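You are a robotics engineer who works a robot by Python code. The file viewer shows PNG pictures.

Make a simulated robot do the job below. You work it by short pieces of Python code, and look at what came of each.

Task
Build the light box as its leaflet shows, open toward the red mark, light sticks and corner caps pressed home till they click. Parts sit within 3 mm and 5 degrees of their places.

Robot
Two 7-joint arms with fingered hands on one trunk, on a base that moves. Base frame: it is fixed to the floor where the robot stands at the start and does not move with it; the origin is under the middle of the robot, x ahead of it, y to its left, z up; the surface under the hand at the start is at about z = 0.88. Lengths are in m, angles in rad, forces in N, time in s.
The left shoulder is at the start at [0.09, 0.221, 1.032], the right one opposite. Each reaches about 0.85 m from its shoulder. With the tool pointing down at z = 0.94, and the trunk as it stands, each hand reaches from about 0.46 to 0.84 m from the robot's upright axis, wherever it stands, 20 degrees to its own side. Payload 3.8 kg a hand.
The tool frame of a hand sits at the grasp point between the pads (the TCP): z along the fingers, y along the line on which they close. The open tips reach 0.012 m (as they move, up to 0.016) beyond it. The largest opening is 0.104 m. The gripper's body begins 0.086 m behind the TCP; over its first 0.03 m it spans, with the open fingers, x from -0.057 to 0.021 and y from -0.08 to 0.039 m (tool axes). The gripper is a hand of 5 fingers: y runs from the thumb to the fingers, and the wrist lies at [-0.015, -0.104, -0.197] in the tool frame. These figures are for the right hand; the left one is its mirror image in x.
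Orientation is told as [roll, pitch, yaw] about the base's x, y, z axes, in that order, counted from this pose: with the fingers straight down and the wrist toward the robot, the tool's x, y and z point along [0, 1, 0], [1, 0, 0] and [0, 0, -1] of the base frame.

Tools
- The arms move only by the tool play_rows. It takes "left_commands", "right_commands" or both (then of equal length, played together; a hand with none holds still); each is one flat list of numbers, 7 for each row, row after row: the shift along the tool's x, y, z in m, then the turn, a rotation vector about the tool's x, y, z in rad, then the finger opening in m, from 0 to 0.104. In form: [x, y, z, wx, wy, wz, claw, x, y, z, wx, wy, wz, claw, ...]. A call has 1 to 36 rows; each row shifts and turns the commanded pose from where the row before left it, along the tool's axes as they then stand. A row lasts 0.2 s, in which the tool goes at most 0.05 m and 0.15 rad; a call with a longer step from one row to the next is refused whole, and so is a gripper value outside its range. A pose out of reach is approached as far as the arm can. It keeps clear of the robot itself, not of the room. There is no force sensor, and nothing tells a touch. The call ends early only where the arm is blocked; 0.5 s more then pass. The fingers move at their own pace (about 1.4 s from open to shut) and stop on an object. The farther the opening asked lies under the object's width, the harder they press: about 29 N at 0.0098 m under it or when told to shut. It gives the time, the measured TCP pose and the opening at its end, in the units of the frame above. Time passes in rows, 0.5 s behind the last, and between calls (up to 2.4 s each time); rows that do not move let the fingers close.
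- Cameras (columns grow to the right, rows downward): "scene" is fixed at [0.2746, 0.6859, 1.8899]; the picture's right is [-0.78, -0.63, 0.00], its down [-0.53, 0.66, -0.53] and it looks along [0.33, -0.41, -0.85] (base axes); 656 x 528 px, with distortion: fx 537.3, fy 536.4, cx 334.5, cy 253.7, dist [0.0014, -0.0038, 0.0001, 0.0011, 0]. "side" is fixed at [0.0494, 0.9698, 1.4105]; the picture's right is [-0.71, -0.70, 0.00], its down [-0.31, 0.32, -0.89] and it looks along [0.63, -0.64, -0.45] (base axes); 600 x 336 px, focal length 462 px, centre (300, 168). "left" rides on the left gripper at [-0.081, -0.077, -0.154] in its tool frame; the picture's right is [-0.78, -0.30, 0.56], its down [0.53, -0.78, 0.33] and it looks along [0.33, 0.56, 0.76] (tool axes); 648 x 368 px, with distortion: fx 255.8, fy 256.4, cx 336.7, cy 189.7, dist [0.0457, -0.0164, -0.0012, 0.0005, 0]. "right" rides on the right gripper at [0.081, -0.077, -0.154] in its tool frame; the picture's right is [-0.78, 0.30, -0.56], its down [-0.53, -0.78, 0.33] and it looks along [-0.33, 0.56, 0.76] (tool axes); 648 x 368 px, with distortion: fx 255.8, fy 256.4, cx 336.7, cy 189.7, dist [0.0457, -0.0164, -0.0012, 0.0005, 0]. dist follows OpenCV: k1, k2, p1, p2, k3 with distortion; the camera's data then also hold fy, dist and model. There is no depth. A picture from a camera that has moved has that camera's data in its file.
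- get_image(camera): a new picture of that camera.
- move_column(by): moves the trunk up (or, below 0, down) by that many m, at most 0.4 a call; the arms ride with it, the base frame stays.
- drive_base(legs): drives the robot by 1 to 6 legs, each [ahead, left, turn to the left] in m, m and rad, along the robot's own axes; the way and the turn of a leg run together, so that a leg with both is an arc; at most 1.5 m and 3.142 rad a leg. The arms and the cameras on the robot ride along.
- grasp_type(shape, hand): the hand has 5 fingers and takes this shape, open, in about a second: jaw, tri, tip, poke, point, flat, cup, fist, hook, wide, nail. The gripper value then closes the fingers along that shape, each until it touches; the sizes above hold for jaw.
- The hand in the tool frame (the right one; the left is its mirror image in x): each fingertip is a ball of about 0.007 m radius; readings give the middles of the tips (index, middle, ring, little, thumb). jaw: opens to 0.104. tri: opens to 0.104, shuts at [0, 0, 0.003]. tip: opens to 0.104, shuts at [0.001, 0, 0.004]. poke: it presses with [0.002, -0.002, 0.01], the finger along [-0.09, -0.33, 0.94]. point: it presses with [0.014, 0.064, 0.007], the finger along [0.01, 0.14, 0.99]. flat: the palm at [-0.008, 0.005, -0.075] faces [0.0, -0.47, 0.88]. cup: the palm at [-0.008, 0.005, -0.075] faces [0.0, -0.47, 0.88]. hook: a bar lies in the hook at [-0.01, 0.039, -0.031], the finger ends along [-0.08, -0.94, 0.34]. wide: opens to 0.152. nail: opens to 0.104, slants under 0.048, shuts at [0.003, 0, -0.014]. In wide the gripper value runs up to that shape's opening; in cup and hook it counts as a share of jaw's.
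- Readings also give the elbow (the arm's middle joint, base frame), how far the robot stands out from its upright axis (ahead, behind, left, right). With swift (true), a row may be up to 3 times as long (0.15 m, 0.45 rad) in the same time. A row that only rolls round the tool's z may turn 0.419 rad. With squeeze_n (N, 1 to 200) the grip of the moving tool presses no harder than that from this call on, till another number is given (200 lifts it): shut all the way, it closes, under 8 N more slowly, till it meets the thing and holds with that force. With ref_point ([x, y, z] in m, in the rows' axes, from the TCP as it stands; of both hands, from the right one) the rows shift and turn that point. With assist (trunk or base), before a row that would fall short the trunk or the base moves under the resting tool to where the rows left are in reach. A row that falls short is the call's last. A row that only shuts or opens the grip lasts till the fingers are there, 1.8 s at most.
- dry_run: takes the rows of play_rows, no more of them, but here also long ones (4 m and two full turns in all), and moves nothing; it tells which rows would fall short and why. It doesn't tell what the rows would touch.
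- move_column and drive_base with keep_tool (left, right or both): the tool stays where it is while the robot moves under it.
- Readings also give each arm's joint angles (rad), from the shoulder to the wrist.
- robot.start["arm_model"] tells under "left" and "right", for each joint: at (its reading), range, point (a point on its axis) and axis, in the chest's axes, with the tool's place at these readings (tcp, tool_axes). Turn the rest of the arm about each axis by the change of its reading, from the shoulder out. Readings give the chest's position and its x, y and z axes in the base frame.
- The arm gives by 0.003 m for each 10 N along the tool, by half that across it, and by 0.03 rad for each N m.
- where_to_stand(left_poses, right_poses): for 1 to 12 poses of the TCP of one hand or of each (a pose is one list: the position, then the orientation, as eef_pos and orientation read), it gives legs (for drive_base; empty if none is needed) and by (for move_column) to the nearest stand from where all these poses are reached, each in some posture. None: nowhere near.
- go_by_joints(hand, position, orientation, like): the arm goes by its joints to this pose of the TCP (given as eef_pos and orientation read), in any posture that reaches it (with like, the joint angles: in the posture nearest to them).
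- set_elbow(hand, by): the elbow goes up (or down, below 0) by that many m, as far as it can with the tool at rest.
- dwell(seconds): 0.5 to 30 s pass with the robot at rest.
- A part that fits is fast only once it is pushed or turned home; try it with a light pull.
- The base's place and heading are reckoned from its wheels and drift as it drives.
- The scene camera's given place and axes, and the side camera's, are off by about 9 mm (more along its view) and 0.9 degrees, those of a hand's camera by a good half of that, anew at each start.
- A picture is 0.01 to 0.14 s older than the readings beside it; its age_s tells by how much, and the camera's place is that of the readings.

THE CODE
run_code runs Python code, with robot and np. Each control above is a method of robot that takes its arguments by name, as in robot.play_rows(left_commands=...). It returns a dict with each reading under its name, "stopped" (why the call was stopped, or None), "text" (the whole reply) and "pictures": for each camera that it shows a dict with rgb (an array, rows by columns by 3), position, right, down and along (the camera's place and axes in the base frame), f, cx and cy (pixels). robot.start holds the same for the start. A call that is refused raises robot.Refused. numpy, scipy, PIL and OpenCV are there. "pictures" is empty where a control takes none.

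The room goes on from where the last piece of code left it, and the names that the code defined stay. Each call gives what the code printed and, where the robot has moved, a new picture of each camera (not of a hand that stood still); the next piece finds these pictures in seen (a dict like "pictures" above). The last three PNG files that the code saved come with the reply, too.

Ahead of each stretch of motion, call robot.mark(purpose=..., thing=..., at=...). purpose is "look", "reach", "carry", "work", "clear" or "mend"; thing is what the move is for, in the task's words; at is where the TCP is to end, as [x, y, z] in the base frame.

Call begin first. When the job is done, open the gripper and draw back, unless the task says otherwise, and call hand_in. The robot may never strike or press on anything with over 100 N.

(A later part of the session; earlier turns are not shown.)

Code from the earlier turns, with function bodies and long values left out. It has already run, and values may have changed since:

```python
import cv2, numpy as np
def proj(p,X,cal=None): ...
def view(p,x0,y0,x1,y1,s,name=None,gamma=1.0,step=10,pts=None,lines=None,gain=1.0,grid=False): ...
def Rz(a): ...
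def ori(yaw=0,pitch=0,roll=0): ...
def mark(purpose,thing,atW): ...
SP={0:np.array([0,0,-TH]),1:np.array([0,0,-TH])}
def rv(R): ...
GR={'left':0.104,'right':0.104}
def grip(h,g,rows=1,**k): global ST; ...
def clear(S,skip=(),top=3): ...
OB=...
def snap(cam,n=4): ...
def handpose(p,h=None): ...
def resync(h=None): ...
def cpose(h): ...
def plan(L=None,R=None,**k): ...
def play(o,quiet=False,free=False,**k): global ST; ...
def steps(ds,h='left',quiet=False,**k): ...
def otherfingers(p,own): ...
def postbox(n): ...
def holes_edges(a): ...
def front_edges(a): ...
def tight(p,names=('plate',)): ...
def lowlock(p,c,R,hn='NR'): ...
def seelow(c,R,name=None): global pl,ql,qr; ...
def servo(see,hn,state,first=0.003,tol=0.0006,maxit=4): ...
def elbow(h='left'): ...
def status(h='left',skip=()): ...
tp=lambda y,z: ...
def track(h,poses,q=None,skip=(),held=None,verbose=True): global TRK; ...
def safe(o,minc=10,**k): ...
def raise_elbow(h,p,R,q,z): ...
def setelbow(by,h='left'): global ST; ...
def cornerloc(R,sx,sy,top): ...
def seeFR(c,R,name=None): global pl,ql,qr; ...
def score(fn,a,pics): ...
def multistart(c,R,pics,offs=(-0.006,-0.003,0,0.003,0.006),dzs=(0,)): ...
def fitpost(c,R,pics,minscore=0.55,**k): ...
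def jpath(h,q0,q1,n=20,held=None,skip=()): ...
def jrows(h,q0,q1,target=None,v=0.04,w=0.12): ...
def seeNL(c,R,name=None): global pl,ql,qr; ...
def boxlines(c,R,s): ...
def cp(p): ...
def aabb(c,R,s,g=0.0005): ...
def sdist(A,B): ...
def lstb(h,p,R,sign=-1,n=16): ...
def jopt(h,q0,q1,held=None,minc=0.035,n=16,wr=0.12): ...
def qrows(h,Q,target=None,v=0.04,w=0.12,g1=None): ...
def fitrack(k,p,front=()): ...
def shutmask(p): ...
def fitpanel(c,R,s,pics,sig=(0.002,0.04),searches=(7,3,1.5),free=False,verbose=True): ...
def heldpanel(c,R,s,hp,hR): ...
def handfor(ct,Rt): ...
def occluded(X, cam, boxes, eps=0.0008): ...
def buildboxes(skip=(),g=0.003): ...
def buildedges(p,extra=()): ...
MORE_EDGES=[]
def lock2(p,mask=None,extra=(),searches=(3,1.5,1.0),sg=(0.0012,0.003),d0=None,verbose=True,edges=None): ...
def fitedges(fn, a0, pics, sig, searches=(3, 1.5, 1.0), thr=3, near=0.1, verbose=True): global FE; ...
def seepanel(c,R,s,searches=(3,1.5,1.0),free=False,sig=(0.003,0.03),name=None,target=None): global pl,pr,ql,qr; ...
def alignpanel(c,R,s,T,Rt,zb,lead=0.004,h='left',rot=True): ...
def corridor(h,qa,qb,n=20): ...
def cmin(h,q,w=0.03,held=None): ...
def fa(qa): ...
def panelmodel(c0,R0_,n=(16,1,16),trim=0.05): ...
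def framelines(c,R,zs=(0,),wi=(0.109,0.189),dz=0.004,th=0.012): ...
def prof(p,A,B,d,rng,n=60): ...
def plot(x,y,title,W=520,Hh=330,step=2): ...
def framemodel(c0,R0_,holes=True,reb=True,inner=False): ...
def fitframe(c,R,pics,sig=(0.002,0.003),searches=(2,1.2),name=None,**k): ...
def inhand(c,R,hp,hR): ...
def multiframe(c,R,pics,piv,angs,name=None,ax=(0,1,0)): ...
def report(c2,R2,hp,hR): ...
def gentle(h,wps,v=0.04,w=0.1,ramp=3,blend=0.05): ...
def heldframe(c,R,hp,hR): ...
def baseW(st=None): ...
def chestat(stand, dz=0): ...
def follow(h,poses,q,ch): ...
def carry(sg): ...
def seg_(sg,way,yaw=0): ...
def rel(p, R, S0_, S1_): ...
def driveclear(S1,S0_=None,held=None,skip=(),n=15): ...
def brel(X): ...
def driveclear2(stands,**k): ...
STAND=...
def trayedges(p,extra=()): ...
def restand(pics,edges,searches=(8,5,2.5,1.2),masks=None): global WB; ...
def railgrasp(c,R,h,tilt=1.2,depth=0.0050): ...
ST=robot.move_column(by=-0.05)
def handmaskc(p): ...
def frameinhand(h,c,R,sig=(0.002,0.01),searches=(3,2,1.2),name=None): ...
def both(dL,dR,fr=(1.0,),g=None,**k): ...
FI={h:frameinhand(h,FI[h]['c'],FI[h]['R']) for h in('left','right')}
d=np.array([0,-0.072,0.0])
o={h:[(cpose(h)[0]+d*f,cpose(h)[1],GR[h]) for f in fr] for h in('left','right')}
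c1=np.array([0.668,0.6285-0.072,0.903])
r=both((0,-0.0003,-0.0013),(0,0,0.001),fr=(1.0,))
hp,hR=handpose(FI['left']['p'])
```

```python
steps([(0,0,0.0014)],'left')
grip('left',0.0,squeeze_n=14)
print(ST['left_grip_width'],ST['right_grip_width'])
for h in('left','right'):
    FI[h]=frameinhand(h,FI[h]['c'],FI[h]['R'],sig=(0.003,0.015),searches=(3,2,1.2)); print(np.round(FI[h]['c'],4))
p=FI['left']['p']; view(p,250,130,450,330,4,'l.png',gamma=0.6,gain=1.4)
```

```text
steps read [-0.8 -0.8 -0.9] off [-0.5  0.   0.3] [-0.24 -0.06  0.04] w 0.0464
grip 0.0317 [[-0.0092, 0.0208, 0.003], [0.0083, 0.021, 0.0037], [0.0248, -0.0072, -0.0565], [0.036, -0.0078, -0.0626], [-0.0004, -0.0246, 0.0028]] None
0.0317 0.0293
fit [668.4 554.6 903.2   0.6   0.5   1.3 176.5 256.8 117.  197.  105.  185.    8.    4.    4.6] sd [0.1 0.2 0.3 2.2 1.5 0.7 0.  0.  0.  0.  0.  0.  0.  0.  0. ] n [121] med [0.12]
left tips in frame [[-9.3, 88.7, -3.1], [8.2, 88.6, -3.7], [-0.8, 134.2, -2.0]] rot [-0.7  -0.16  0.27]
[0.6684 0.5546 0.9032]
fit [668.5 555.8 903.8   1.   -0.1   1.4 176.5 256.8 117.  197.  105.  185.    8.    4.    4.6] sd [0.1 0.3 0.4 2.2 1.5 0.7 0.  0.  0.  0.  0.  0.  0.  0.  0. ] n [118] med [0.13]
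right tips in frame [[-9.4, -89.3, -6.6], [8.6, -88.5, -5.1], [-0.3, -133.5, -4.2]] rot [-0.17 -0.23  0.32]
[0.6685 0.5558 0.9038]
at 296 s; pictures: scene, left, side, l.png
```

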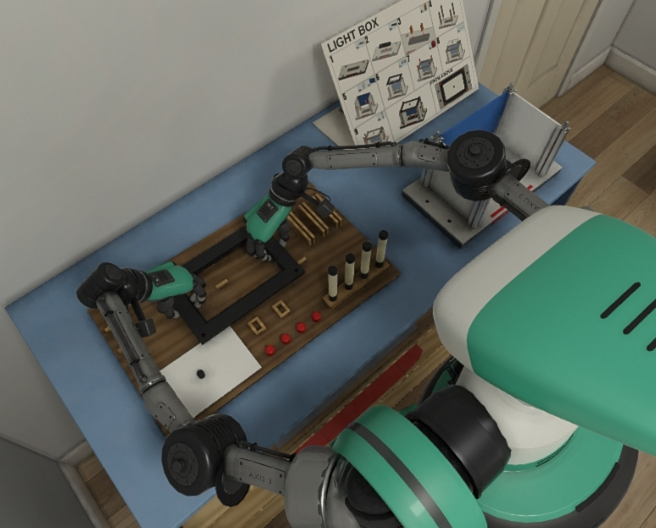

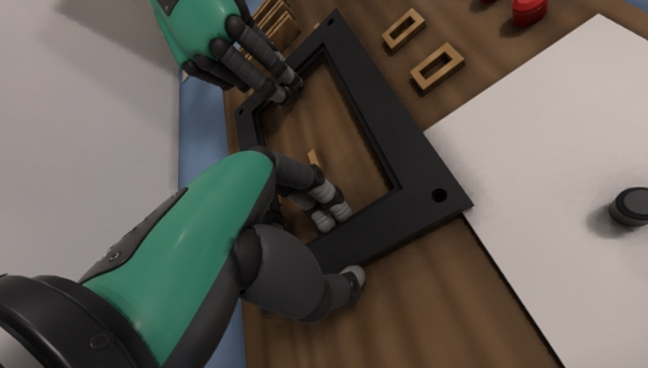

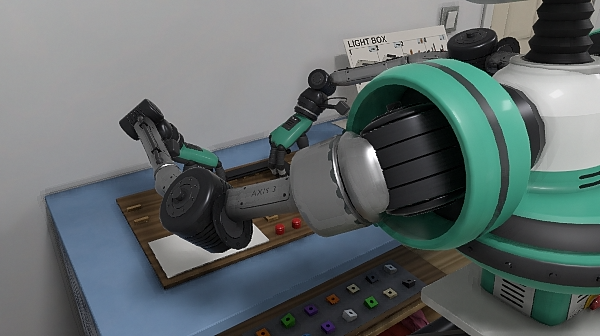

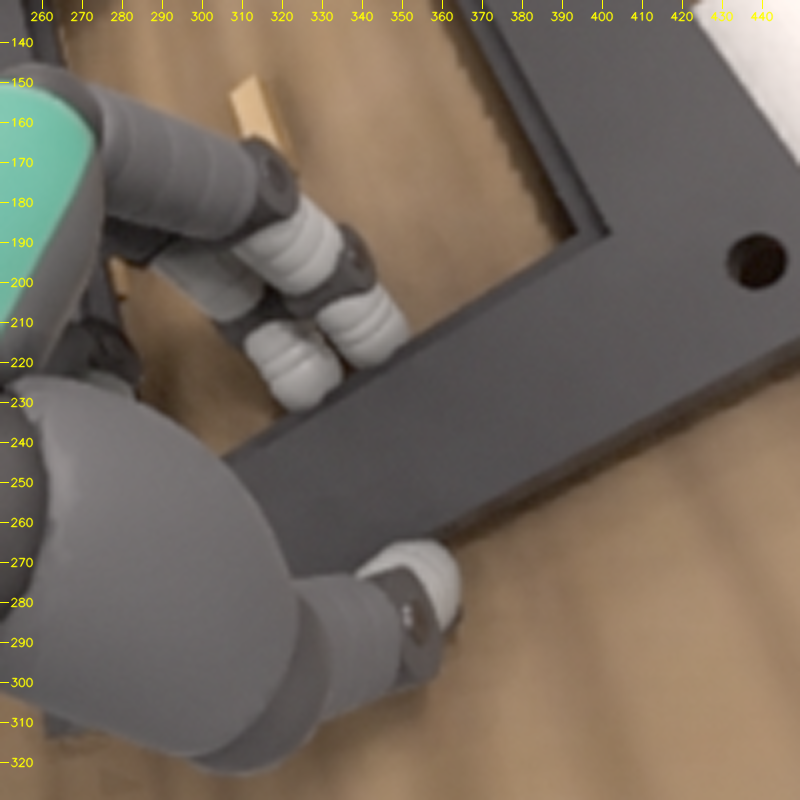

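```python
mark('carry','black frame',cpose('right')[0]+[0,0,0.02])
r=both((0,0,0.0215),(0,0,0.02),fr=(0.1,0.3,0.6,0.88,1.0))
for h in('left','right'):
    FI[h]=frameinhand(h,FI[h]['c']+[0,0,0.02],FI[h]['R'],sig=(0.003,0.015),searches=(4,2,1.2)); print(np.round(FI[h]['c'],4))
p=FI['left']['p']; view(p,250,130,450,330,4,'l.png',gamma=0.6,gain=1.4)
```

```text
left miss mm [ 0.7 -0.7 -2.2] deg [-0.01 -0.11 -0.07] w 30.1 q [ 1.06  0.6  -0.6   1.01  1.47 -1.65 -1.38] t 297.5
right miss mm [ 0.  -0.2 -2.5] deg [-0.15 -0.21  0.04] w 29.3 q [ 1.68  0.19 -1.91  0.95  2.33 -0.96 -1.09] t 297.5
fit [669.4 552.5 920.8  -5.8   9.3  -4.3 176.5 256.8 117.  197.  105.  185.    8.    4.    4.6] sd [0.1 0.2 0.4 2.7 2.  0.9 0.  0.  0.  0.  0.  0.  0.  0.  0. ] n [87] med [0.3]
left tips in frame [[-9.7, 92.6, -1.9], [7.7, 93.1, -1.9], [-1.6, 138.1, -0.8]] rot [-1.03  0.38  0.03]
[0.6694 0.5525 0.9208]
fit [669.5 556.  921.6  10.1   4.    0.6 176.5 256.8 117.  197.  105.  185.    8.    4.    4.6] sd [0.1 0.3 0.4 2.2 1.5 0.7 0.  0.  0.  0.  0.  0.  0.  0.  0. ] n [119] med [0.14]
right tips in frame [[-9.8, -89.5, -6.9], [7.1, -89.3, -6.2], [-0.6, -133.7, -3.8]] rot [ 0.41 -0.01  0.36]
[0.6695 0.556  0.9216]
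at 298 s; pictures: scene, right, left, side, l.png
```

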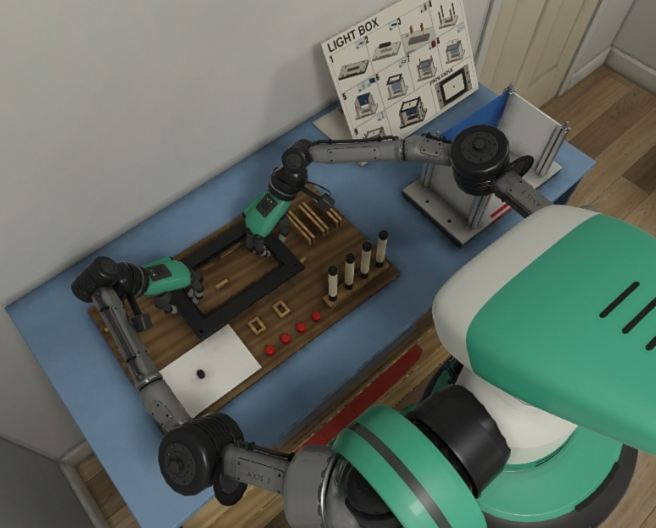

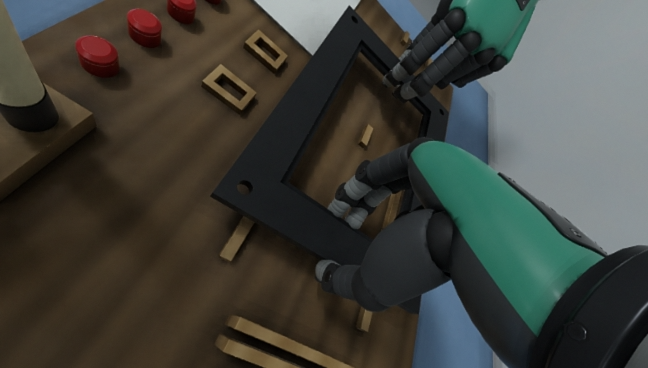

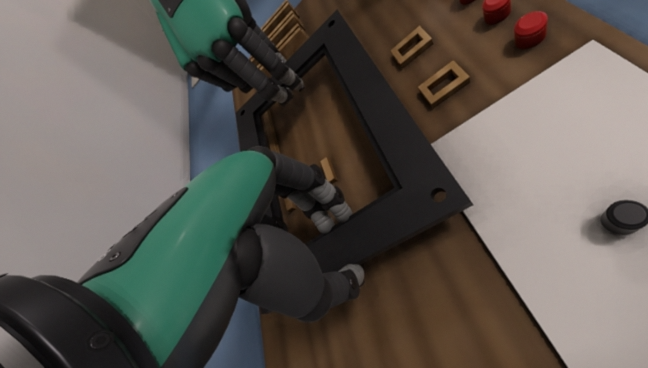

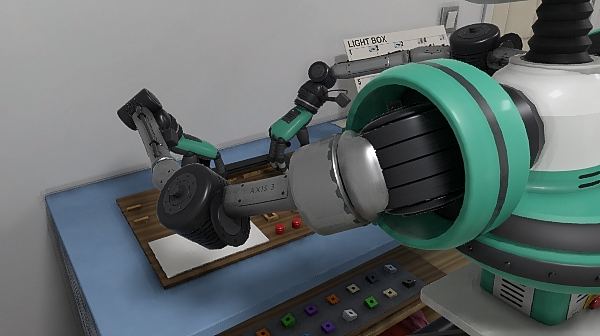

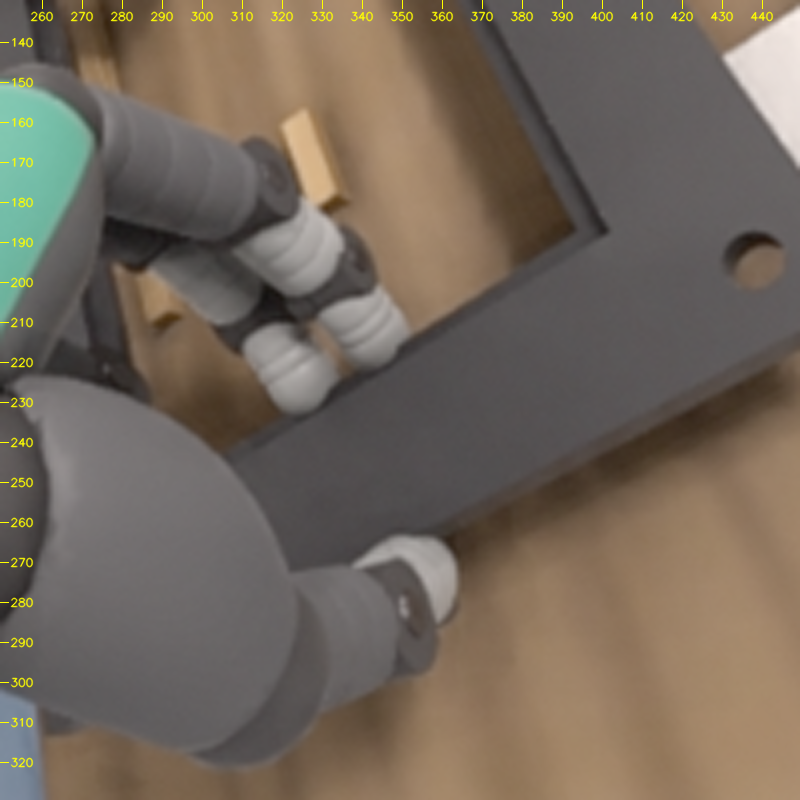

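```python
FI['left']=frameinhand('left',FI['right']['c'].copy(),FI['right']['R'].copy(),sig=(0.003,0.015),searches=(3,2,1.2),name='fl.png'); print(np.round(FI['left']['c'],4))
for h in('left','right'):
    f=FI[h]; print(h,'frame in tool',np.round((f['c']-f['hp'])@f['hR']*1000,1),np.round(np.degrees(rv(f['R'].T@f['hR']@ (ori(-90) if h=='left' else ori(90)).T)),2))
```

```text
fit [669.6 556.1 920.5  -7.1   0.2  -1.5 176.5 256.8 117.  197.  105.  185.    8.    4.    4.6] sd [0.1 0.2 0.3 2.2 1.6 0.7 0.  0.  0.  0.  0.  0.  0.  0.  0. ] n [123] med [0.14]
left tips in frame [[-9.5, 89.1, -3.3], [7.9, 89.5, -3.4], [-1.2, 134.5, -3.0]] rot [0.01 0.   0.27]
[0.6696 0.5561 0.9205]
left frame in tool [ -0.3 109.9  -0.9] [ 0.44 -0.49  0.4 ]
right frame in tool [ -1.2 107.6  -6.8] [-2.54 -0.58  0.24]
at 298 s; pictures: fl.png
```

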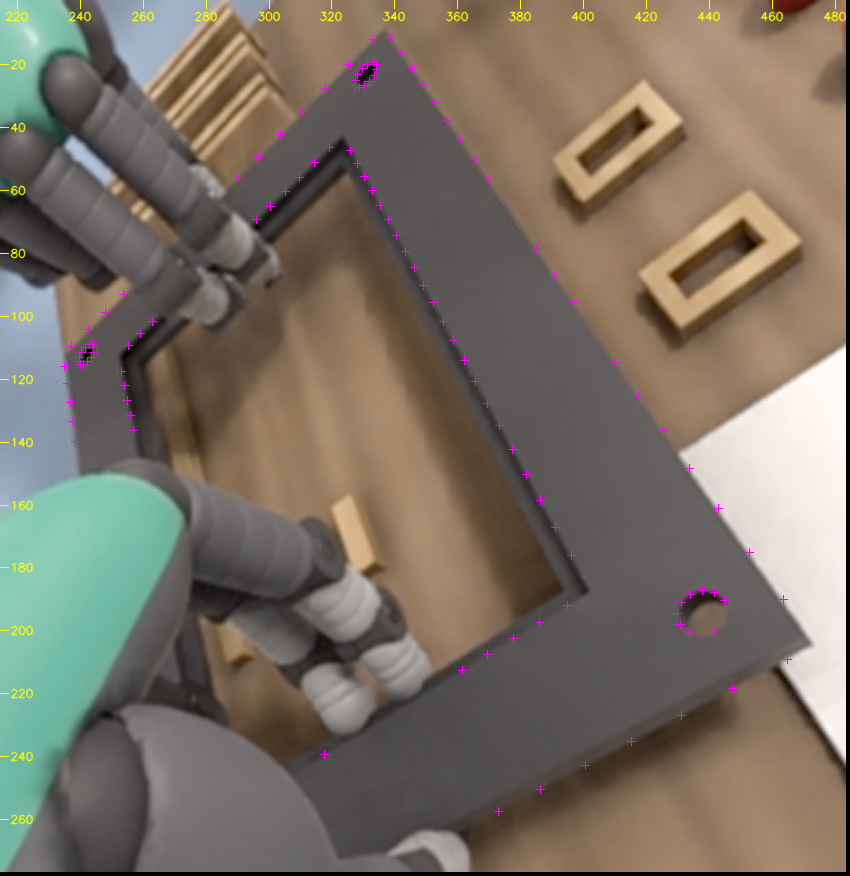

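```python
print(baseW(), OB['frame'])
del OB['frame']
cNow=(FI['left']['c']+FI['right']['c'])/2
def twopath(ds,v=0.10,blend=0.03):
    # one common path for both hands
    pL,RL=cpose('left'); pR,RR=cpose('right')
    o=plan(L=[(pL+np.array(d),RL,GR['left']) for d in ds],v=v,blend=blend)
    return {'left':o['left'],'right':[(q[0]-pL+pR,RR,GR['right']) for q in o['left']]}
tgt=np.array([0.566,0.195,1.125])
ds=[np.array([0,0,0.07]),np.array([0.62,0.53,1.10])-cNow,tgt-cNow]
o=twopath(ds)
print(len(o['left']),[np.round(q[0]*1000).tolist() for q in o['left']])
safe(o,10,skip=())
```

```text
[0.1016 0.4029 0.0067] (np.float64(0.5776185191471582), np.float64(0.758416171320501), np.float64(0.499486488867347), np.float64(0.7594621422439963), np.float64(0.8922013537292571), np.float64(0.9054001192752573))
7 [[668.0, 664.0, 966.0], [643.0, 650.0, 1048.0], [614.0, 609.0, 1103.0], [600.0, 521.0, 1110.0], [586.0, 434.0, 1116.0], [572.0, 347.0, 1123.0], [565.0, 303.0, 1126.0]]
left n 7 bad [] margin 0.14 end q [ 1.38  0.08 -0.81  1.41  1.37 -1.63 -0.41] elbow [0.42 0.63 1.14] zmin 1.09 clear [(68, 'tray', 10, 0), (104, 'st3', 10, 5), (104, 'st4', 10, 6)]
right n 7 bad [] margin 0.45 end q [ 2.18  1.16 -1.9   1.45  2.34 -1.56 -1.26] elbow [ 0.26 -0.07  1.26] zmin 1.22 clear [(41, 'pFL', 30, 6), (55, 'pFL', 30, 5), (67, 'tray', 10, 0)]
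dry 7 rows: every row is in reach
at 298 s; pictures: scene, side
```

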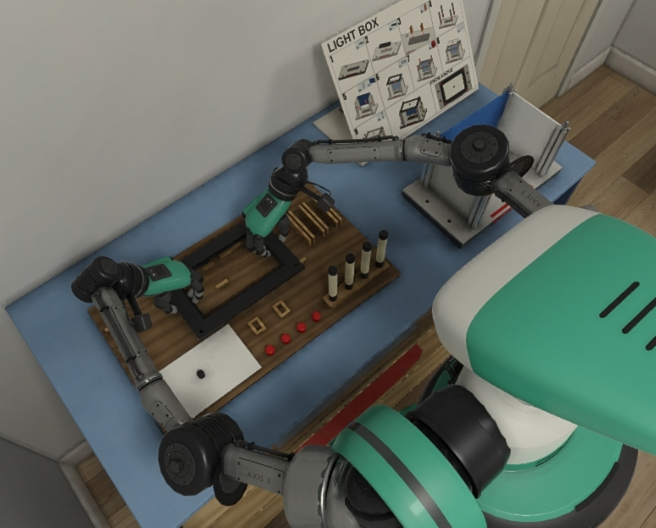

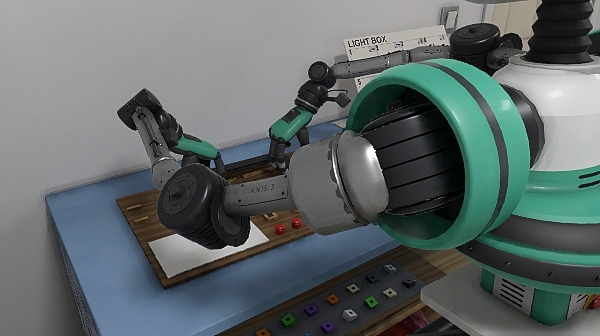

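```python
def smoothfr(n):
    t=np.arange(1,n+1)/n; return tuple(t*t*(3-2*t))
def remeasure(d=np.zeros(3),name=False):
    for h in('left','right'):
        f=FI[h]; p=snap(h,1); hp,hR=handpose(p)
        c0=hp+hR@(f['hR'].T@(f['c']-f['hp'])); R0=hR@f['hR'].T@f['R']
        FI[h]=frameinhand(h,c0,R0,sig=(0.002,0.01),searches=(2.5,2,1.2),name=('f_%s.png'%h if name else None)); f=FI[h]
        print('   c',np.round(f['c'],4),'in tool',np.round((f['c']-f['hp'])@f['hR']*1000,1))
mark('carry','black frame',cpose('right')[0]+[0,0,0.07])
r=both((0,0,0.07),(0,0,0.07),fr=smoothfr(6))
remeasure()
```

```text
left miss mm [ 0.2 -0.5  1.2] deg [-0.01 -0.11 -0.07] w 29.8 q [ 1.17  0.61 -0.58  1.07  1.49 -1.76 -1.27] t 299.9
right miss mm [-1.5  0.2 -0.6] deg [-0.15 -0.21  0.04] w 28.3 q [ 1.8   0.22 -1.84  1.01  2.31 -1.05 -1.  ] t 299.9
fit [668.8 554.9 992.2   2.   -5.6  -6.5 176.5 256.8 117.  197.  105.  185.    8.    4.    4.6] sd [0.1 0.2 0.3 2.1 1.5 0.7 0.  0.  0.  0.  0.  0.  0.  0.  0. ] n [125] med [0.11]
left tips in frame [[-9.1, 89.8, -3.9], [7.9, 89.5, -2.8], [-0.2, 133.3, -2.1]] rot [ 0.11 -0.31 -0.07]
   c [0.6688 0.5549 0.9922] in tool [ -0.9 109.9  -0.1]
fit [669.7 553.6 993.2   5.   -6.2  -7.  176.5 256.8 117.  197.  105.  185.    8.    4.    4.6] sd [0.1 0.2 0.3 2.1 1.5 0.7 0.  0.  0.  0.  0.  0.  0.  0.  0. ] n [122] med [0.1]
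right tips in frame [[-9.6, -89.5, -6.7], [7.3, -89.1, -6.1], [-0.1, -133.6, -3.5]] rot [ 0.67 -0.33 -0.12]
   c [0.6697 0.5536 0.9932] in tool [ -1.6 107.4  -7.1]
at 300 s; pictures: scene, right, left, side
```

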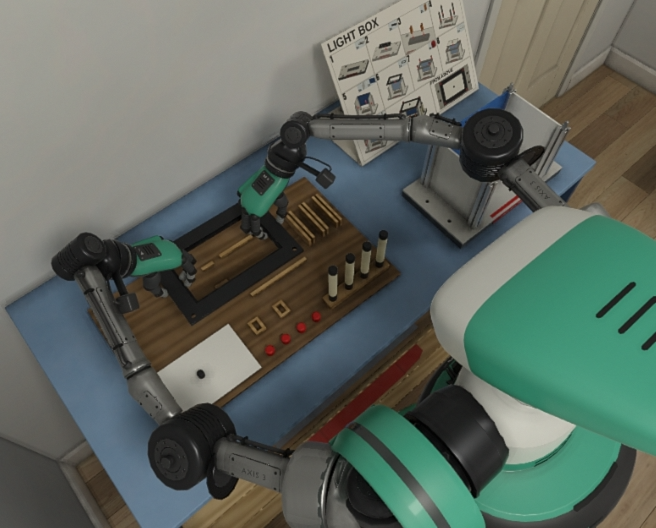

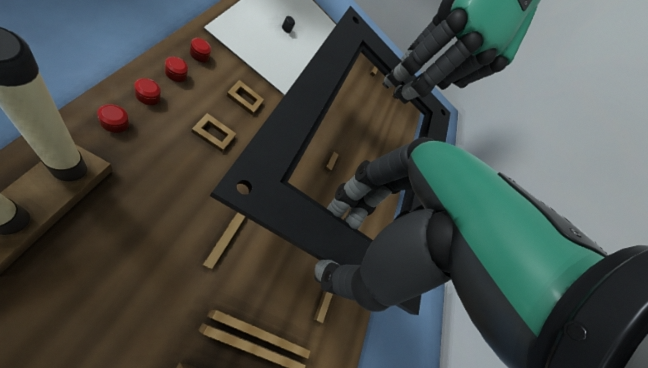

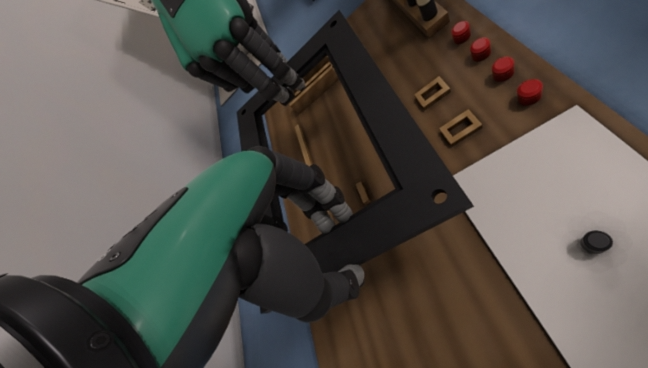

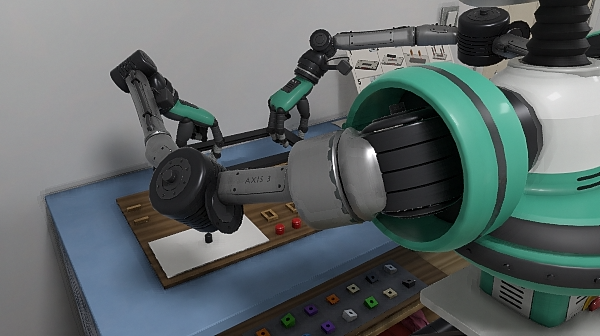

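```python
PT2={h:FI[h]['p'] for h in FI}
def railpt():
    for h,s in(('left',1),('right',-1)):
        f=FI[h]; print('   rail in tool',h,np.round((f['c']+f['R']@[0,s*0.11045,0]-f['hp'])@f['hR']*1000,2))
railpt()
cNow=(FI['left']['c']+FI['right']['c'])/2
def bez(P,n):
    P=np.array(P,float); T=np.linspace(0,1,400); Q=[]
    for t in T:
        A=P.copy()
        while len(A)>1: A=A[:-1]*(1-t)+A[1:]*t
        Q.append(A[0])
    Q=np.array(Q); s=np.r_[0,np.cumsum(np.linalg.norm(np.diff(Q,axis=0),axis=1))]
    u=np.arange(1,n+1)/n; a=0.2
    v=np.minimum(1,np.minimum((u-0.5/n)/a,(1-u+0.5/n)/a)); f=np.cumsum(v)/v.sum()
    return [np.array([np.interp(x*s[-1],s,Q[:,k]) for k in range(3)]) for x in f]
def two(ds):
    return {h:[(cpose(h)[0]+d,cpose(h)[1],GR[h]) for d in ds] for h in('left','right')}
tgt=np.array([0.566,0.195,1.125])
ds=bez([np.zeros(3),np.array([0.66,0.55,1.14])-cNow,np.array([0.57,0.47,1.13])-cNow,tgt-cNow],20)
print([np.round((d+cNow)*1000).tolist() for d in ds])
o=two(ds); ok=safe(o,10,skip=())
def framespheres(c,R=np.eye(3)):
    P=[(x,y,-0.004) for x in np.linspace(-0.08,0.08,9) for y in np.linspace(-0.12,0.12,13) if abs(x)>0.055 or abs(y)>0.095]
    return np.c_[np.array(P)@R.T+c,np.full(len(P),0.01)]
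print(min(clear(framespheres(cNow+d),(),1)[0] for d in ds))
```

```text
rail in tool left [ 0.56 -0.56  0.56]
   rail in tool right [-0.39 -2.87 -1.69]
[[669.0, 554.0, 996.0], [668.0, 554.0, 1007.0], [666.0, 552.0, 1025.0], [660.0, 547.0, 1049.0], [651.0, 537.0, 1073.0], [639.0, 520.0, 1094.0], [627.0, 499.0, 1108.0], [615.0, 474.0, 1116.0], [605.0, 448.0, 1122.0], [596.0, 421.0, 1125.0], [588.0, 394.0, 1126.0], [582.0, 366.0, 1127.0], [577.0, 337.0, 1127.0], [573.0, 309.0, 1127.0], [570.0, 281.0, 1127.0], [568.0, 252.0, 1126.0], [567.0, 227.0, 1126.0], [566.0, 209.0, 1125.0], [566.0, 199.0, 1125.0], [566.0, 195.0, 1125.0]]
left n 20 bad [] margin 0.12 end q [ 1.38  0.08 -0.8   1.41  1.37 -1.64 -0.4 ] elbow [0.42 0.63 1.14] zmin 1.10 clear [(97, 'tray', 10, 0), (102, 'st4', 10, 18), (102, 'st4', 10, 19)]
right n 20 bad [] margin 0.43 end q [ 2.14  1.16 -1.84  1.45  2.32 -1.57 -1.24] elbow [ 0.27 -0.07  1.26] zmin 1.23 clear [(39, 'pFL', 30, 19), (40, 'pFL', 30, 18), (42, 'pFL', 30, 17)]
dry 20 rows: every row is in reach
(36, 'pFL', 38)
at 300 s; pictures: scene, side
```

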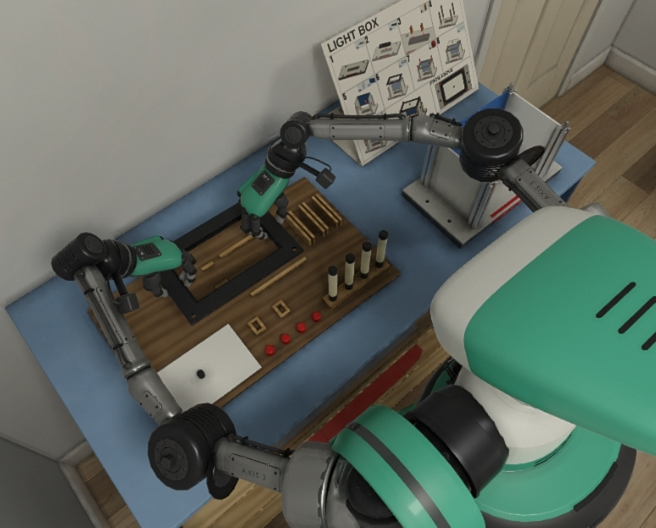

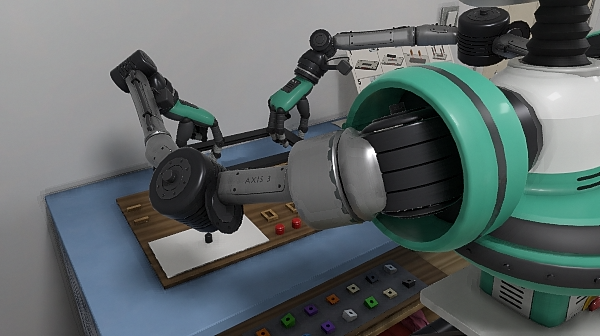

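```python
t1=np.array([0.60,0.43,1.125])
ds=bez([np.zeros(3),np.array([0.66,0.55,1.125])-cNow,t1-cNow],11)
o=two(ds)
if safe(o,10,skip=()):
    mark('carry','black frame',o['right'][-1][0])
    r=play(o); print(r['stopped'])
    remeasure(); railpt()
```

```text
left n 11 bad [] margin 0.12 end q [ 1.26  0.53 -0.55  1.5   1.57 -1.85 -0.72] elbow [0.38 0.76 1.12] zmin 1.10 clear [(99, 'tray', 10, 0), (116, 'tray', 10, 1), (140, 'tray', 10, 2)]
right n 11 bad [] margin 0.51 end q [ 2.09  0.7  -1.81  1.48  2.35 -1.23 -0.89] elbow [0.36 0.02 1.29] zmin 1.23 clear [(92, 'pNL', 37, 0), (99, 'pNL', 37, 1), (108, 'pNL', 37, 2)]
dry 11 rows: every row is in reach
left miss mm [-0.1  0.3 -0. ] deg [-0.01 -0.11  0.04] w 29.7 q [ 1.3   0.58 -0.63  1.51  1.64 -1.79 -0.72] t 302.6
right miss mm [-0.6  0.8 -1.4] deg [-0.15 -0.21  0.04] w 27.4 q [ 2.07  0.7  -1.79  1.49  2.33 -1.23 -0.88] t 302.6
None
fit [ 600.4  430.7 1123.5   -2.2    0.4    4.3  176.5  256.8  117.   197.   105.   185.     8.     4.     4.6] sd [0.1 0.2 0.3 2.2 1.5 0.7 0.  0.  0.  0.  0.  0.  0.  0.  0. ] n [121] med [0.11]
left tips in frame [[-10.3, 89.8, -3.0], [8.3, 89.8, -3.5], [-0.1, 133.0, -2.3]] rot [ 0.01 -0.3   0.3 ]
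   c [0.6004 0.4307 1.1235] in tool [ -0.4 109.6  -0.6]
fit [ 599.6  430.2 1124.5   -2.5    1.1    4.4  176.5  256.8  117.   197.   105.   185.     8.     4.     4.6] sd [0.1 0.3 0.3 2.2 1.5 0.7 0.  0.  0.  0.  0.  0.  0.  0.  0. ] n [121] med [0.11]
right tips in frame [[-9.5, -89.4, -6.4], [7.4, -89.1, -5.9], [-0.2, -133.6, -3.3]] rot [ 0.6  -0.33  0.28]
   c [0.5996 0.4302 1.1245] in tool [ -1.2 107.5  -6.6]
   rail in tool left [ 0.65 -0.89  0.31]
   rail in tool right [-0.42 -2.85 -1.49]
at 303 s; pictures: scene, right, left, side
```

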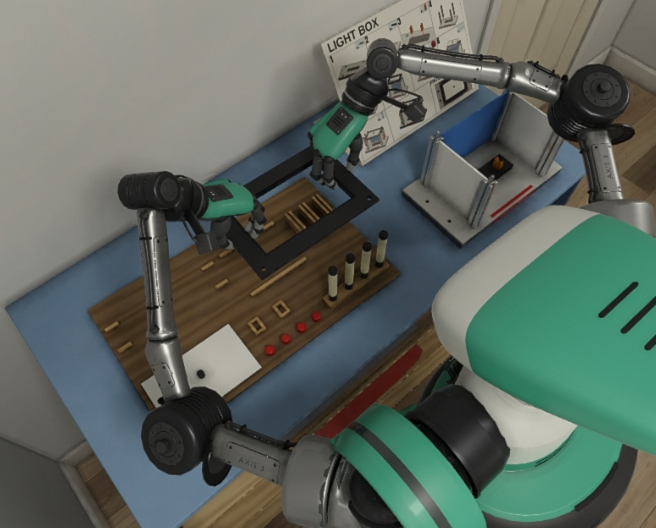

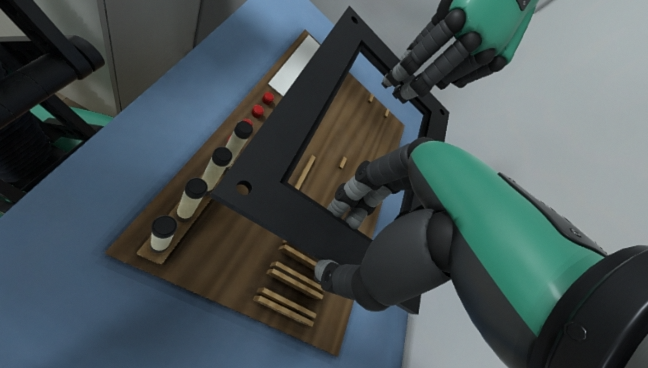

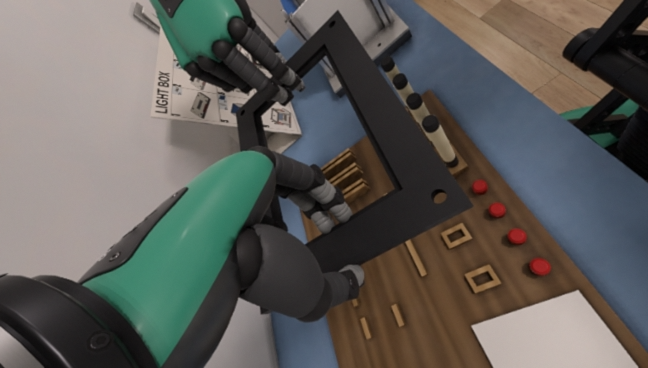

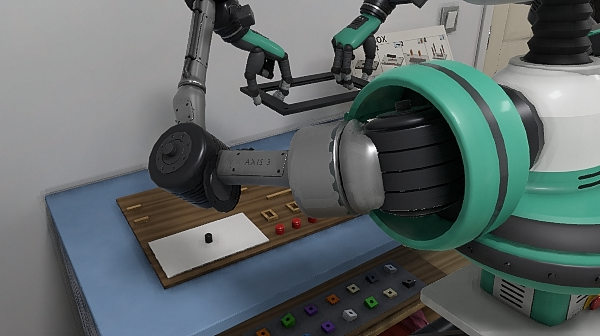

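```python
cNow=(FI['left']['c']+FI['right']['c'])/2
SB=np.array([0.05,0.16,baseW()[2]])
print(driveclear2([SB],held=framespheres(cNow)))
S0=baseW(); leg=Rz(-S0[2])@np.r_[SB[:2]-S0[:2],0]; print(S0,leg)
print(SP, STAND)
```

```text
[(35, 'pFL', 42, 'held', 1.0), (36, 'pFL', 42, 'held', 0.93), (41, 'pFL', 42, 'held', 0.86)]
35
[0.1016 0.4029 0.0067] [-0.0532 -0.2426  0.    ]
{0: array([-0.0003,  0.0014,  0.2153]), 1: array([0.0004, 0.0016, 0.2224]), 2: array([0.0019, 0.0001, 0.2227])} 2
at 303 s; pictures: none, as the robot has not moved
```

```python
mark('carry','black frame',cpose('right')[0]+[SB[0]-S0[0],SB[1]-S0[1],0])
ST=robot.drive_base(legs=[[float(leg[0]),float(leg[1]),0.0]]); print(ST['stopped'],ST['text'][:300])
STAND=3; SP[3]=SP[2].copy(); resync(); print(baseW())
remeasure(); railpt()
```

```text
None time_s: 304.8
left_eef_pos: [0.6, 0.17, 1.1251]
left_orientation: [0.009, 0.005, -1.781]
left_grip_width: 0.0297
left_shape: tri
left_fingertips: [[-0.0098, 0.0197, 0.0031], [0.0087, 0.0199, 0.0037], [0.0251, -0.0053, -0.0651], [0.0372, -0.0043, -0.0716], [0.0007, -0.0234, 0.0028]]
left_joint angles
[ 0.0505  0.1617 -0.0013]
fit [ 549.1  189.3 1124.3    0.     0.8   -2.1  176.5  256.8  117.   197.   105.   185.     8.     4.     4.6] sd [0.1 0.2 0.3 2.2 1.5 0.7 0.  0.  0.  0.  0.  0.  0.  0.  0. ] n [123] med [0.11]
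left tips in frame [[-10.2, 89.9, -3.0], [8.3, 89.9, -3.5], [-0.2, 133.1, -2.3]] rot [-0.17 -0.24 -0.07]
   c [0.5491 0.1893 1.1243] in tool [ -0.6 109.6  -0.6]
fit [ 548.6  190.5 1123.8    0.    -0.2   -2.   176.5  256.8  117.   197.   105.   185.     8.     4.     4.6] sd [0.1 0.2 0.3 2.1 1.5 0.7 0.  0.  0.  0.  0.  0.  0.  0.  0. ] n [122] med [0.09]
right tips in frame [[-9.5, -89.6, -6.3], [7.4, -89.2, -5.7], [-0.2, -133.7, -3.1]] rot [ 0.44 -0.26  0.07]
   c [0.5486 0.1905 1.1238] in tool [ -1.4 107.6  -6.5]
   rail in tool left [ 0.69 -0.8   0.3 ]
   rail in tool right [-0.38 -2.71 -1.32]
at 305 s; pictures: scene, right, left, side
```

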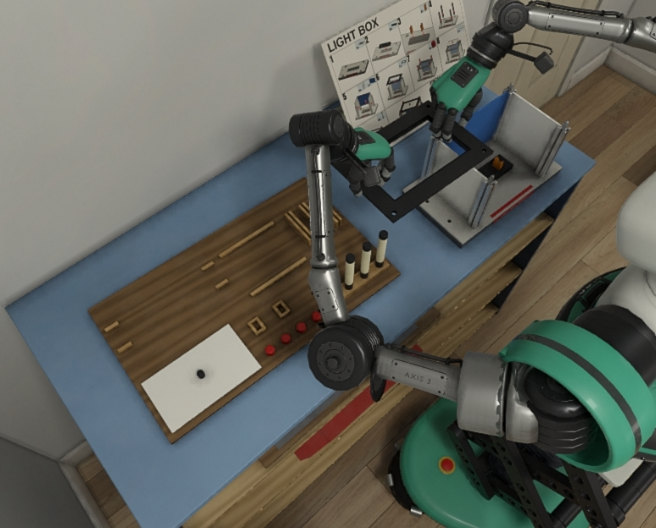

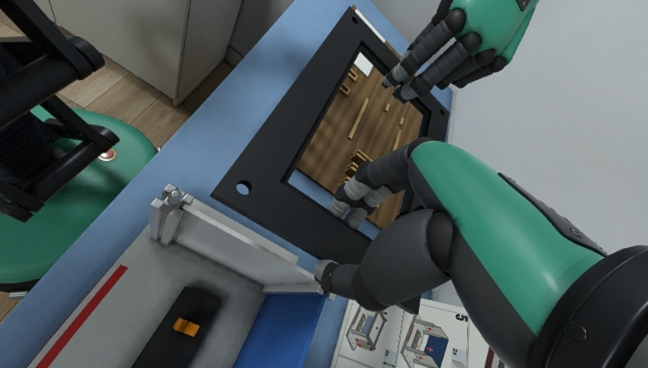

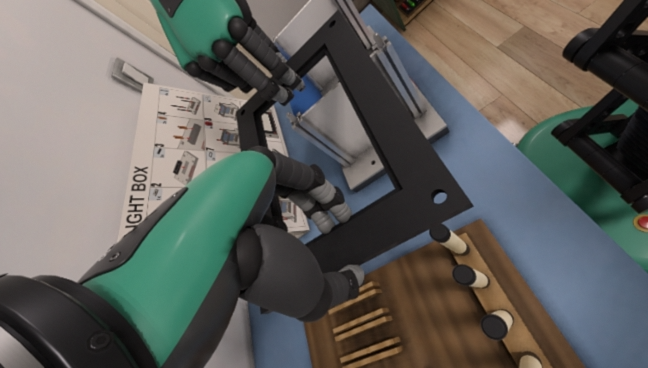

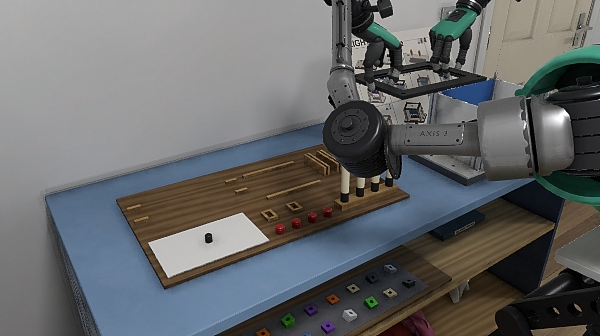

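```python
def frameboxes(c,R,g=0.003):
    B=[]
    for s in(-1,1):
        B.append((c+R@[s*0.0704,0,-0.004],R,np.array([0.0358+g,0.2568+g,0.008+g])))
        B.append((c+R@[0,s*0.11045,-0.004],R,np.array([0.1765+g,0.0359+g,0.008+g])))
    return B
def overlay(p,X,name=None,pad=25,smax=6,**k):
    uv=proj(p,X); k_=(uv[:,0]>0)&(uv[:,0]<648)&(uv[:,1]>0)&(uv[:,1]<368); uv=uv[k_]; lo=np.maximum(uv.min(0)-pad,0); hi=np.minimum(uv.max(0)+pad,[648,368])
    return view(p,*lo,*hi,min(smax,900/(hi-lo).max()),name,gamma=0.7,gain=1.3,pts=list(X[k_]),step=20,**k)
pics=[FI['left']['p'],FI['right']['p']]
ex={h:frameboxes(FI[h]['c'],FI[h]['R']) for h in FI}
for p in pics:
    X,T=buildedges(p,ex[p['cam']]); overlay(p,X,'o_%s.png'%p['cam'])
print(MORE_EDGES)
```

```text
[]
at 305 s; pictures: o_left.png, o_right.png
```

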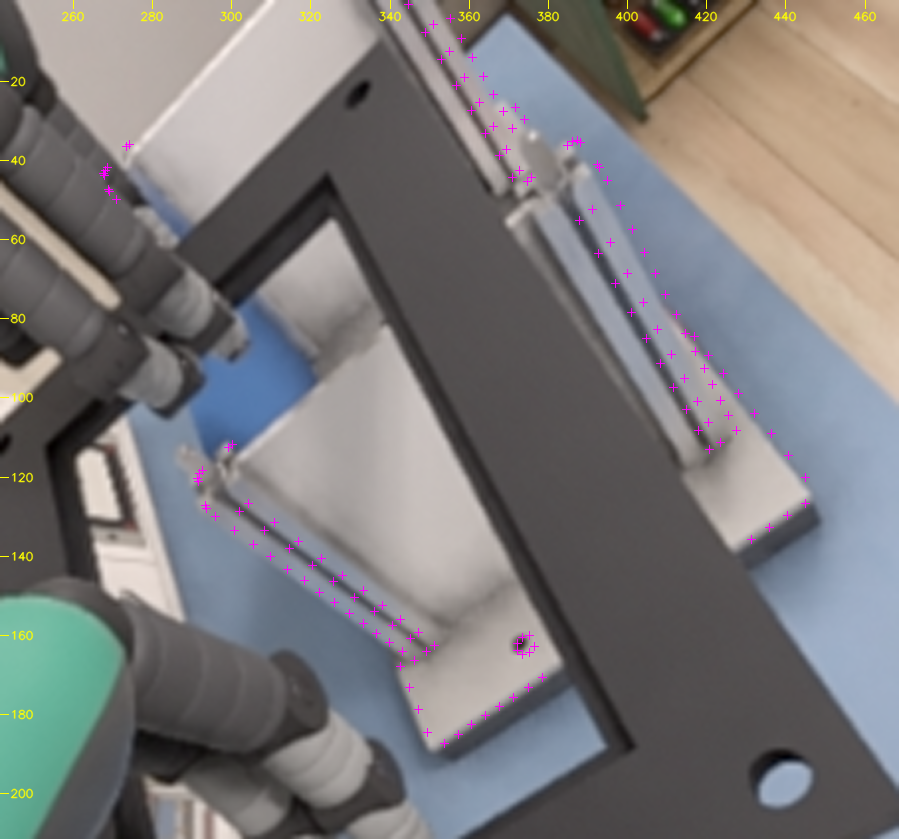

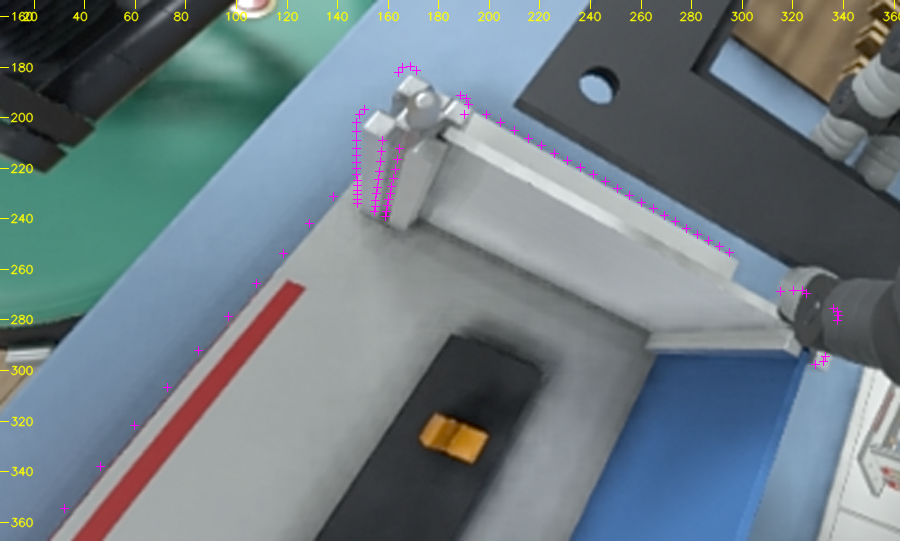

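```python
restand(pics,lambda p:buildedges(p,ex[p['cam']]),searches=(6,4,2.5,1.2),masks=[p['mask'] for p in pics])
for p in pics:
    X,T=buildedges(p,ex[p['cam']]); overlay(p,X,'o_%s.png'%p['cam'])
```

```text
stand change [-2.9  0.9 -0.3] noise [-0.5 -0.7  7.   8.7 -4.  -0.   0.4  0.7  1.6 -0.1  0.2 -0.7] n [123, 75] med [0.11, 0.08]
at 305 s; pictures: o_left.png, o_right.png
```

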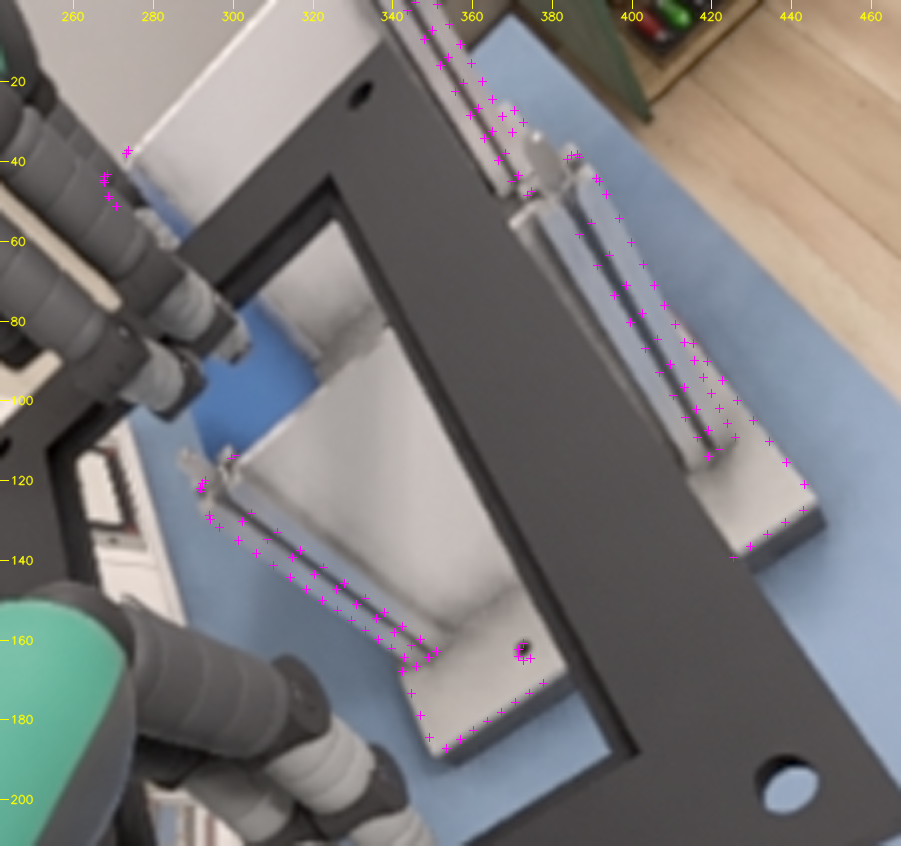

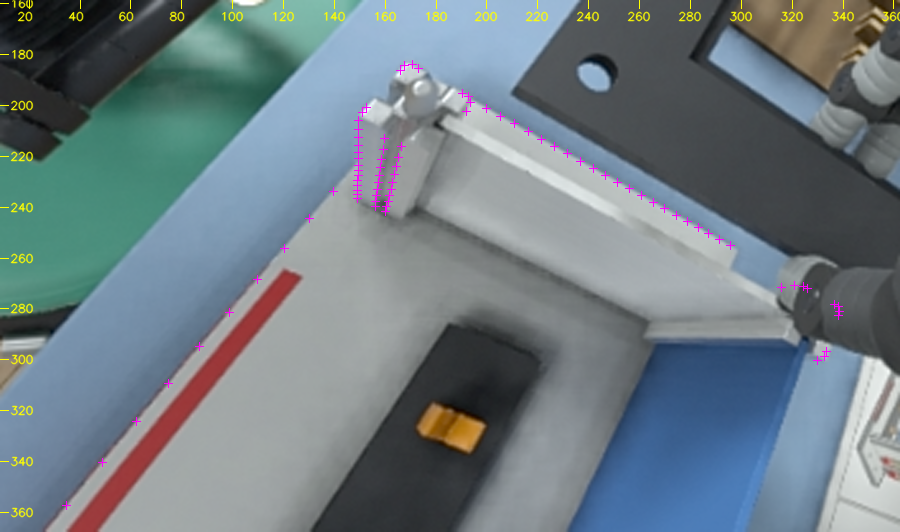

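```python
remeasure()
cNow=(FI['left']['c']+FI['right']['c'])/2
tgt=np.array([0.514,-0.048,1.096])
ds=bez([np.zeros(3),np.array([0.52,0.05,1.128])-cNow,np.array([0.514,-0.048,1.13])-cNow,tgt-cNow],13)
print([np.round((d+cNow)*1000).tolist() for d in ds])
o=two(ds); ok=safe(o,8,skip=())
print(sorted(clear(framespheres(cNow+d),(),1)[0] for d in ds)[:3])
```

```text
fit [ 546.3  190.  1124.3   -0.2   -0.     0.   176.5  256.8  117.   197.   105.   185.     8.     4.     4.6] sd [0.1 0.2 0.3 2.2 1.5 0.7 0.  0.  0.  0.  0.  0.  0.  0.  0. ] n [123] med [0.11]
left tips in frame [[-10.2, 89.9, -2.9], [8.3, 89.9, -3.5], [-0.2, 133.1, -2.3]] rot [-0.18 -0.25 -0.09]
   c [0.5463 0.19   1.1243] in tool [ -0.6 109.7  -0.5]
fit [ 545.8  191.2 1123.9   -0.1   -0.1   -0.   176.5  256.8  117.   197.   105.   185.     8.     4.     4.6] sd [0.1 0.2 0.3 2.1 1.5 0.7 0.  0.  0.  0.  0.  0.  0.  0.  0. ] n [122] med [0.09]
right tips in frame [[-9.5, -89.6, -6.3], [7.4, -89.2, -5.7], [-0.2, -133.7, -3.2]] rot [ 0.44 -0.26  0.05]
   c [0.5458 0.1912 1.1239] in tool [ -1.4 107.6  -6.5]
[[545.0, 186.0, 1124.0], [543.0, 172.0, 1125.0], [539.0, 150.0, 1125.0], [535.0, 126.0, 1126.0], [531.0, 102.0, 1126.0], [528.0, 78.0, 1126.0], [525.0, 54.0, 1126.0], [522.0, 30.0, 1125.0], [519.0, 6.0, 1123.0], [517.0, -17.0, 1119.0], [515.0, -39.0, 1111.0], [514.0, -47.0, 1101.0], [514.0, -48.0, 1096.0]]
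left n 13 bad [] margin 0.22 end q [ 1.37  0.12 -0.89  1.42  1.41 -1.54 -0.42] elbow [0.37 0.4  1.13] zmin 1.13 clear [(31, 'wl', 30, 12), (36, 'wl', 30, 11), (46, 'wl', 10, 10)]
right n 13 bad [] margin 0.48 end q [ 2.08  1.19 -1.84  1.48  2.29 -1.52 -1.28] elbow [ 0.21 -0.31  1.25] zmin 1.25 clear [(27, 'wr', 30, 12), (32, 'wr', 30, 11), (43, 'pFL', 15, 0)]
dry 13 rows: every row is in reach
[(7, 'pFL', 71), (12, 'pFL', 71), (22, 'pFL', 70)]
at 305 s; pictures: scene, side
```

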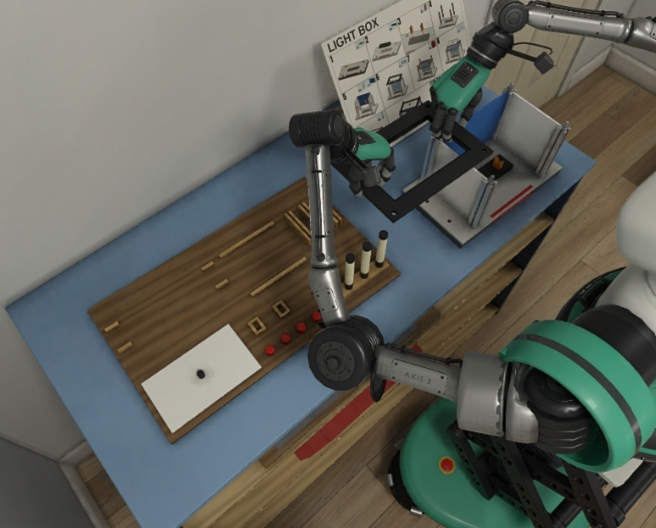

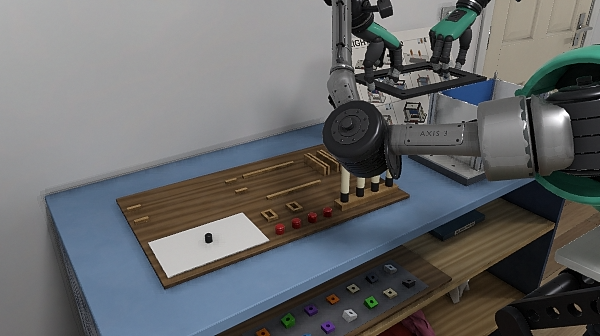

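```python
mark('carry','black frame',o['right'][-1][0])
r=play(o); print(r['stopped'])
remeasure(); railpt()
for h in('left','right'):
    p=FI[h]['p']; ex[h]=frameboxes(FI[h]['c'],FI[h]['R']); X,T=buildedges(p,ex[h]); overlay(p,X,'o_%s.png'%h)
```

```text
left miss mm [-1.5 -2.2 -0.3] deg [ 0.11  0.06 -0.17] w 29.6 q [ 1.36  0.12 -0.89  1.43  1.4  -1.55 -0.42] t 308.1
right miss mm [-2.9 -2.   2.9] deg [ 0.11  0.12 -0.  ] w 27.8 q [ 2.08  1.19 -1.84  1.49  2.29 -1.52 -1.27] t 308.1
None
fit [ 512.7  -49.2 1097.1   -2.8   -5.7   -3.9  176.5  256.8  117.   197.   105.   185.     8.     4.     4.6] sd [0.1 0.2 0.3 2.1 1.5 0.7 0.  0.  0.  0.  0.  0.  0.  0.  0. ] n [122] med [0.11]
left tips in frame [[-10.3, 89.7, -2.8], [8.2, 89.8, -3.4], [-0.4, 133.0, -2.0]] rot [-0.24 -0.59 -0.36]
   c [ 0.5127 -0.0492  1.0971] in tool [ -0.9 109.5  -0.7]
fit [ 513.   -50.7 1096.8   -3.6   -5.5   -4.5  176.5  256.8  117.   197.   105.   185.     8.     4.     4.6] sd [0.1 0.3 0.4 2.2 1.5 0.7 0.  0.  0.  0.  0.  0.  0.  0.  0. ] n [121] med [0.12]
right tips in frame [[-10.4, -88.1, -7.1], [8.3, -89.6, -4.8], [-0.5, -133.9, -3.3]] rot [ 0.25 -0.56 -0.32]
   c [ 0.513  -0.0507  1.0968] in tool [ -1.6 107.3  -6.4]
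   rail in tool left [ 0.79 -0.89  0.53]
   rail in tool right [-0.13 -3.06 -1.68]
at 308 s; pictures: scene, right, left, side, o_left.png, o_right.png
```

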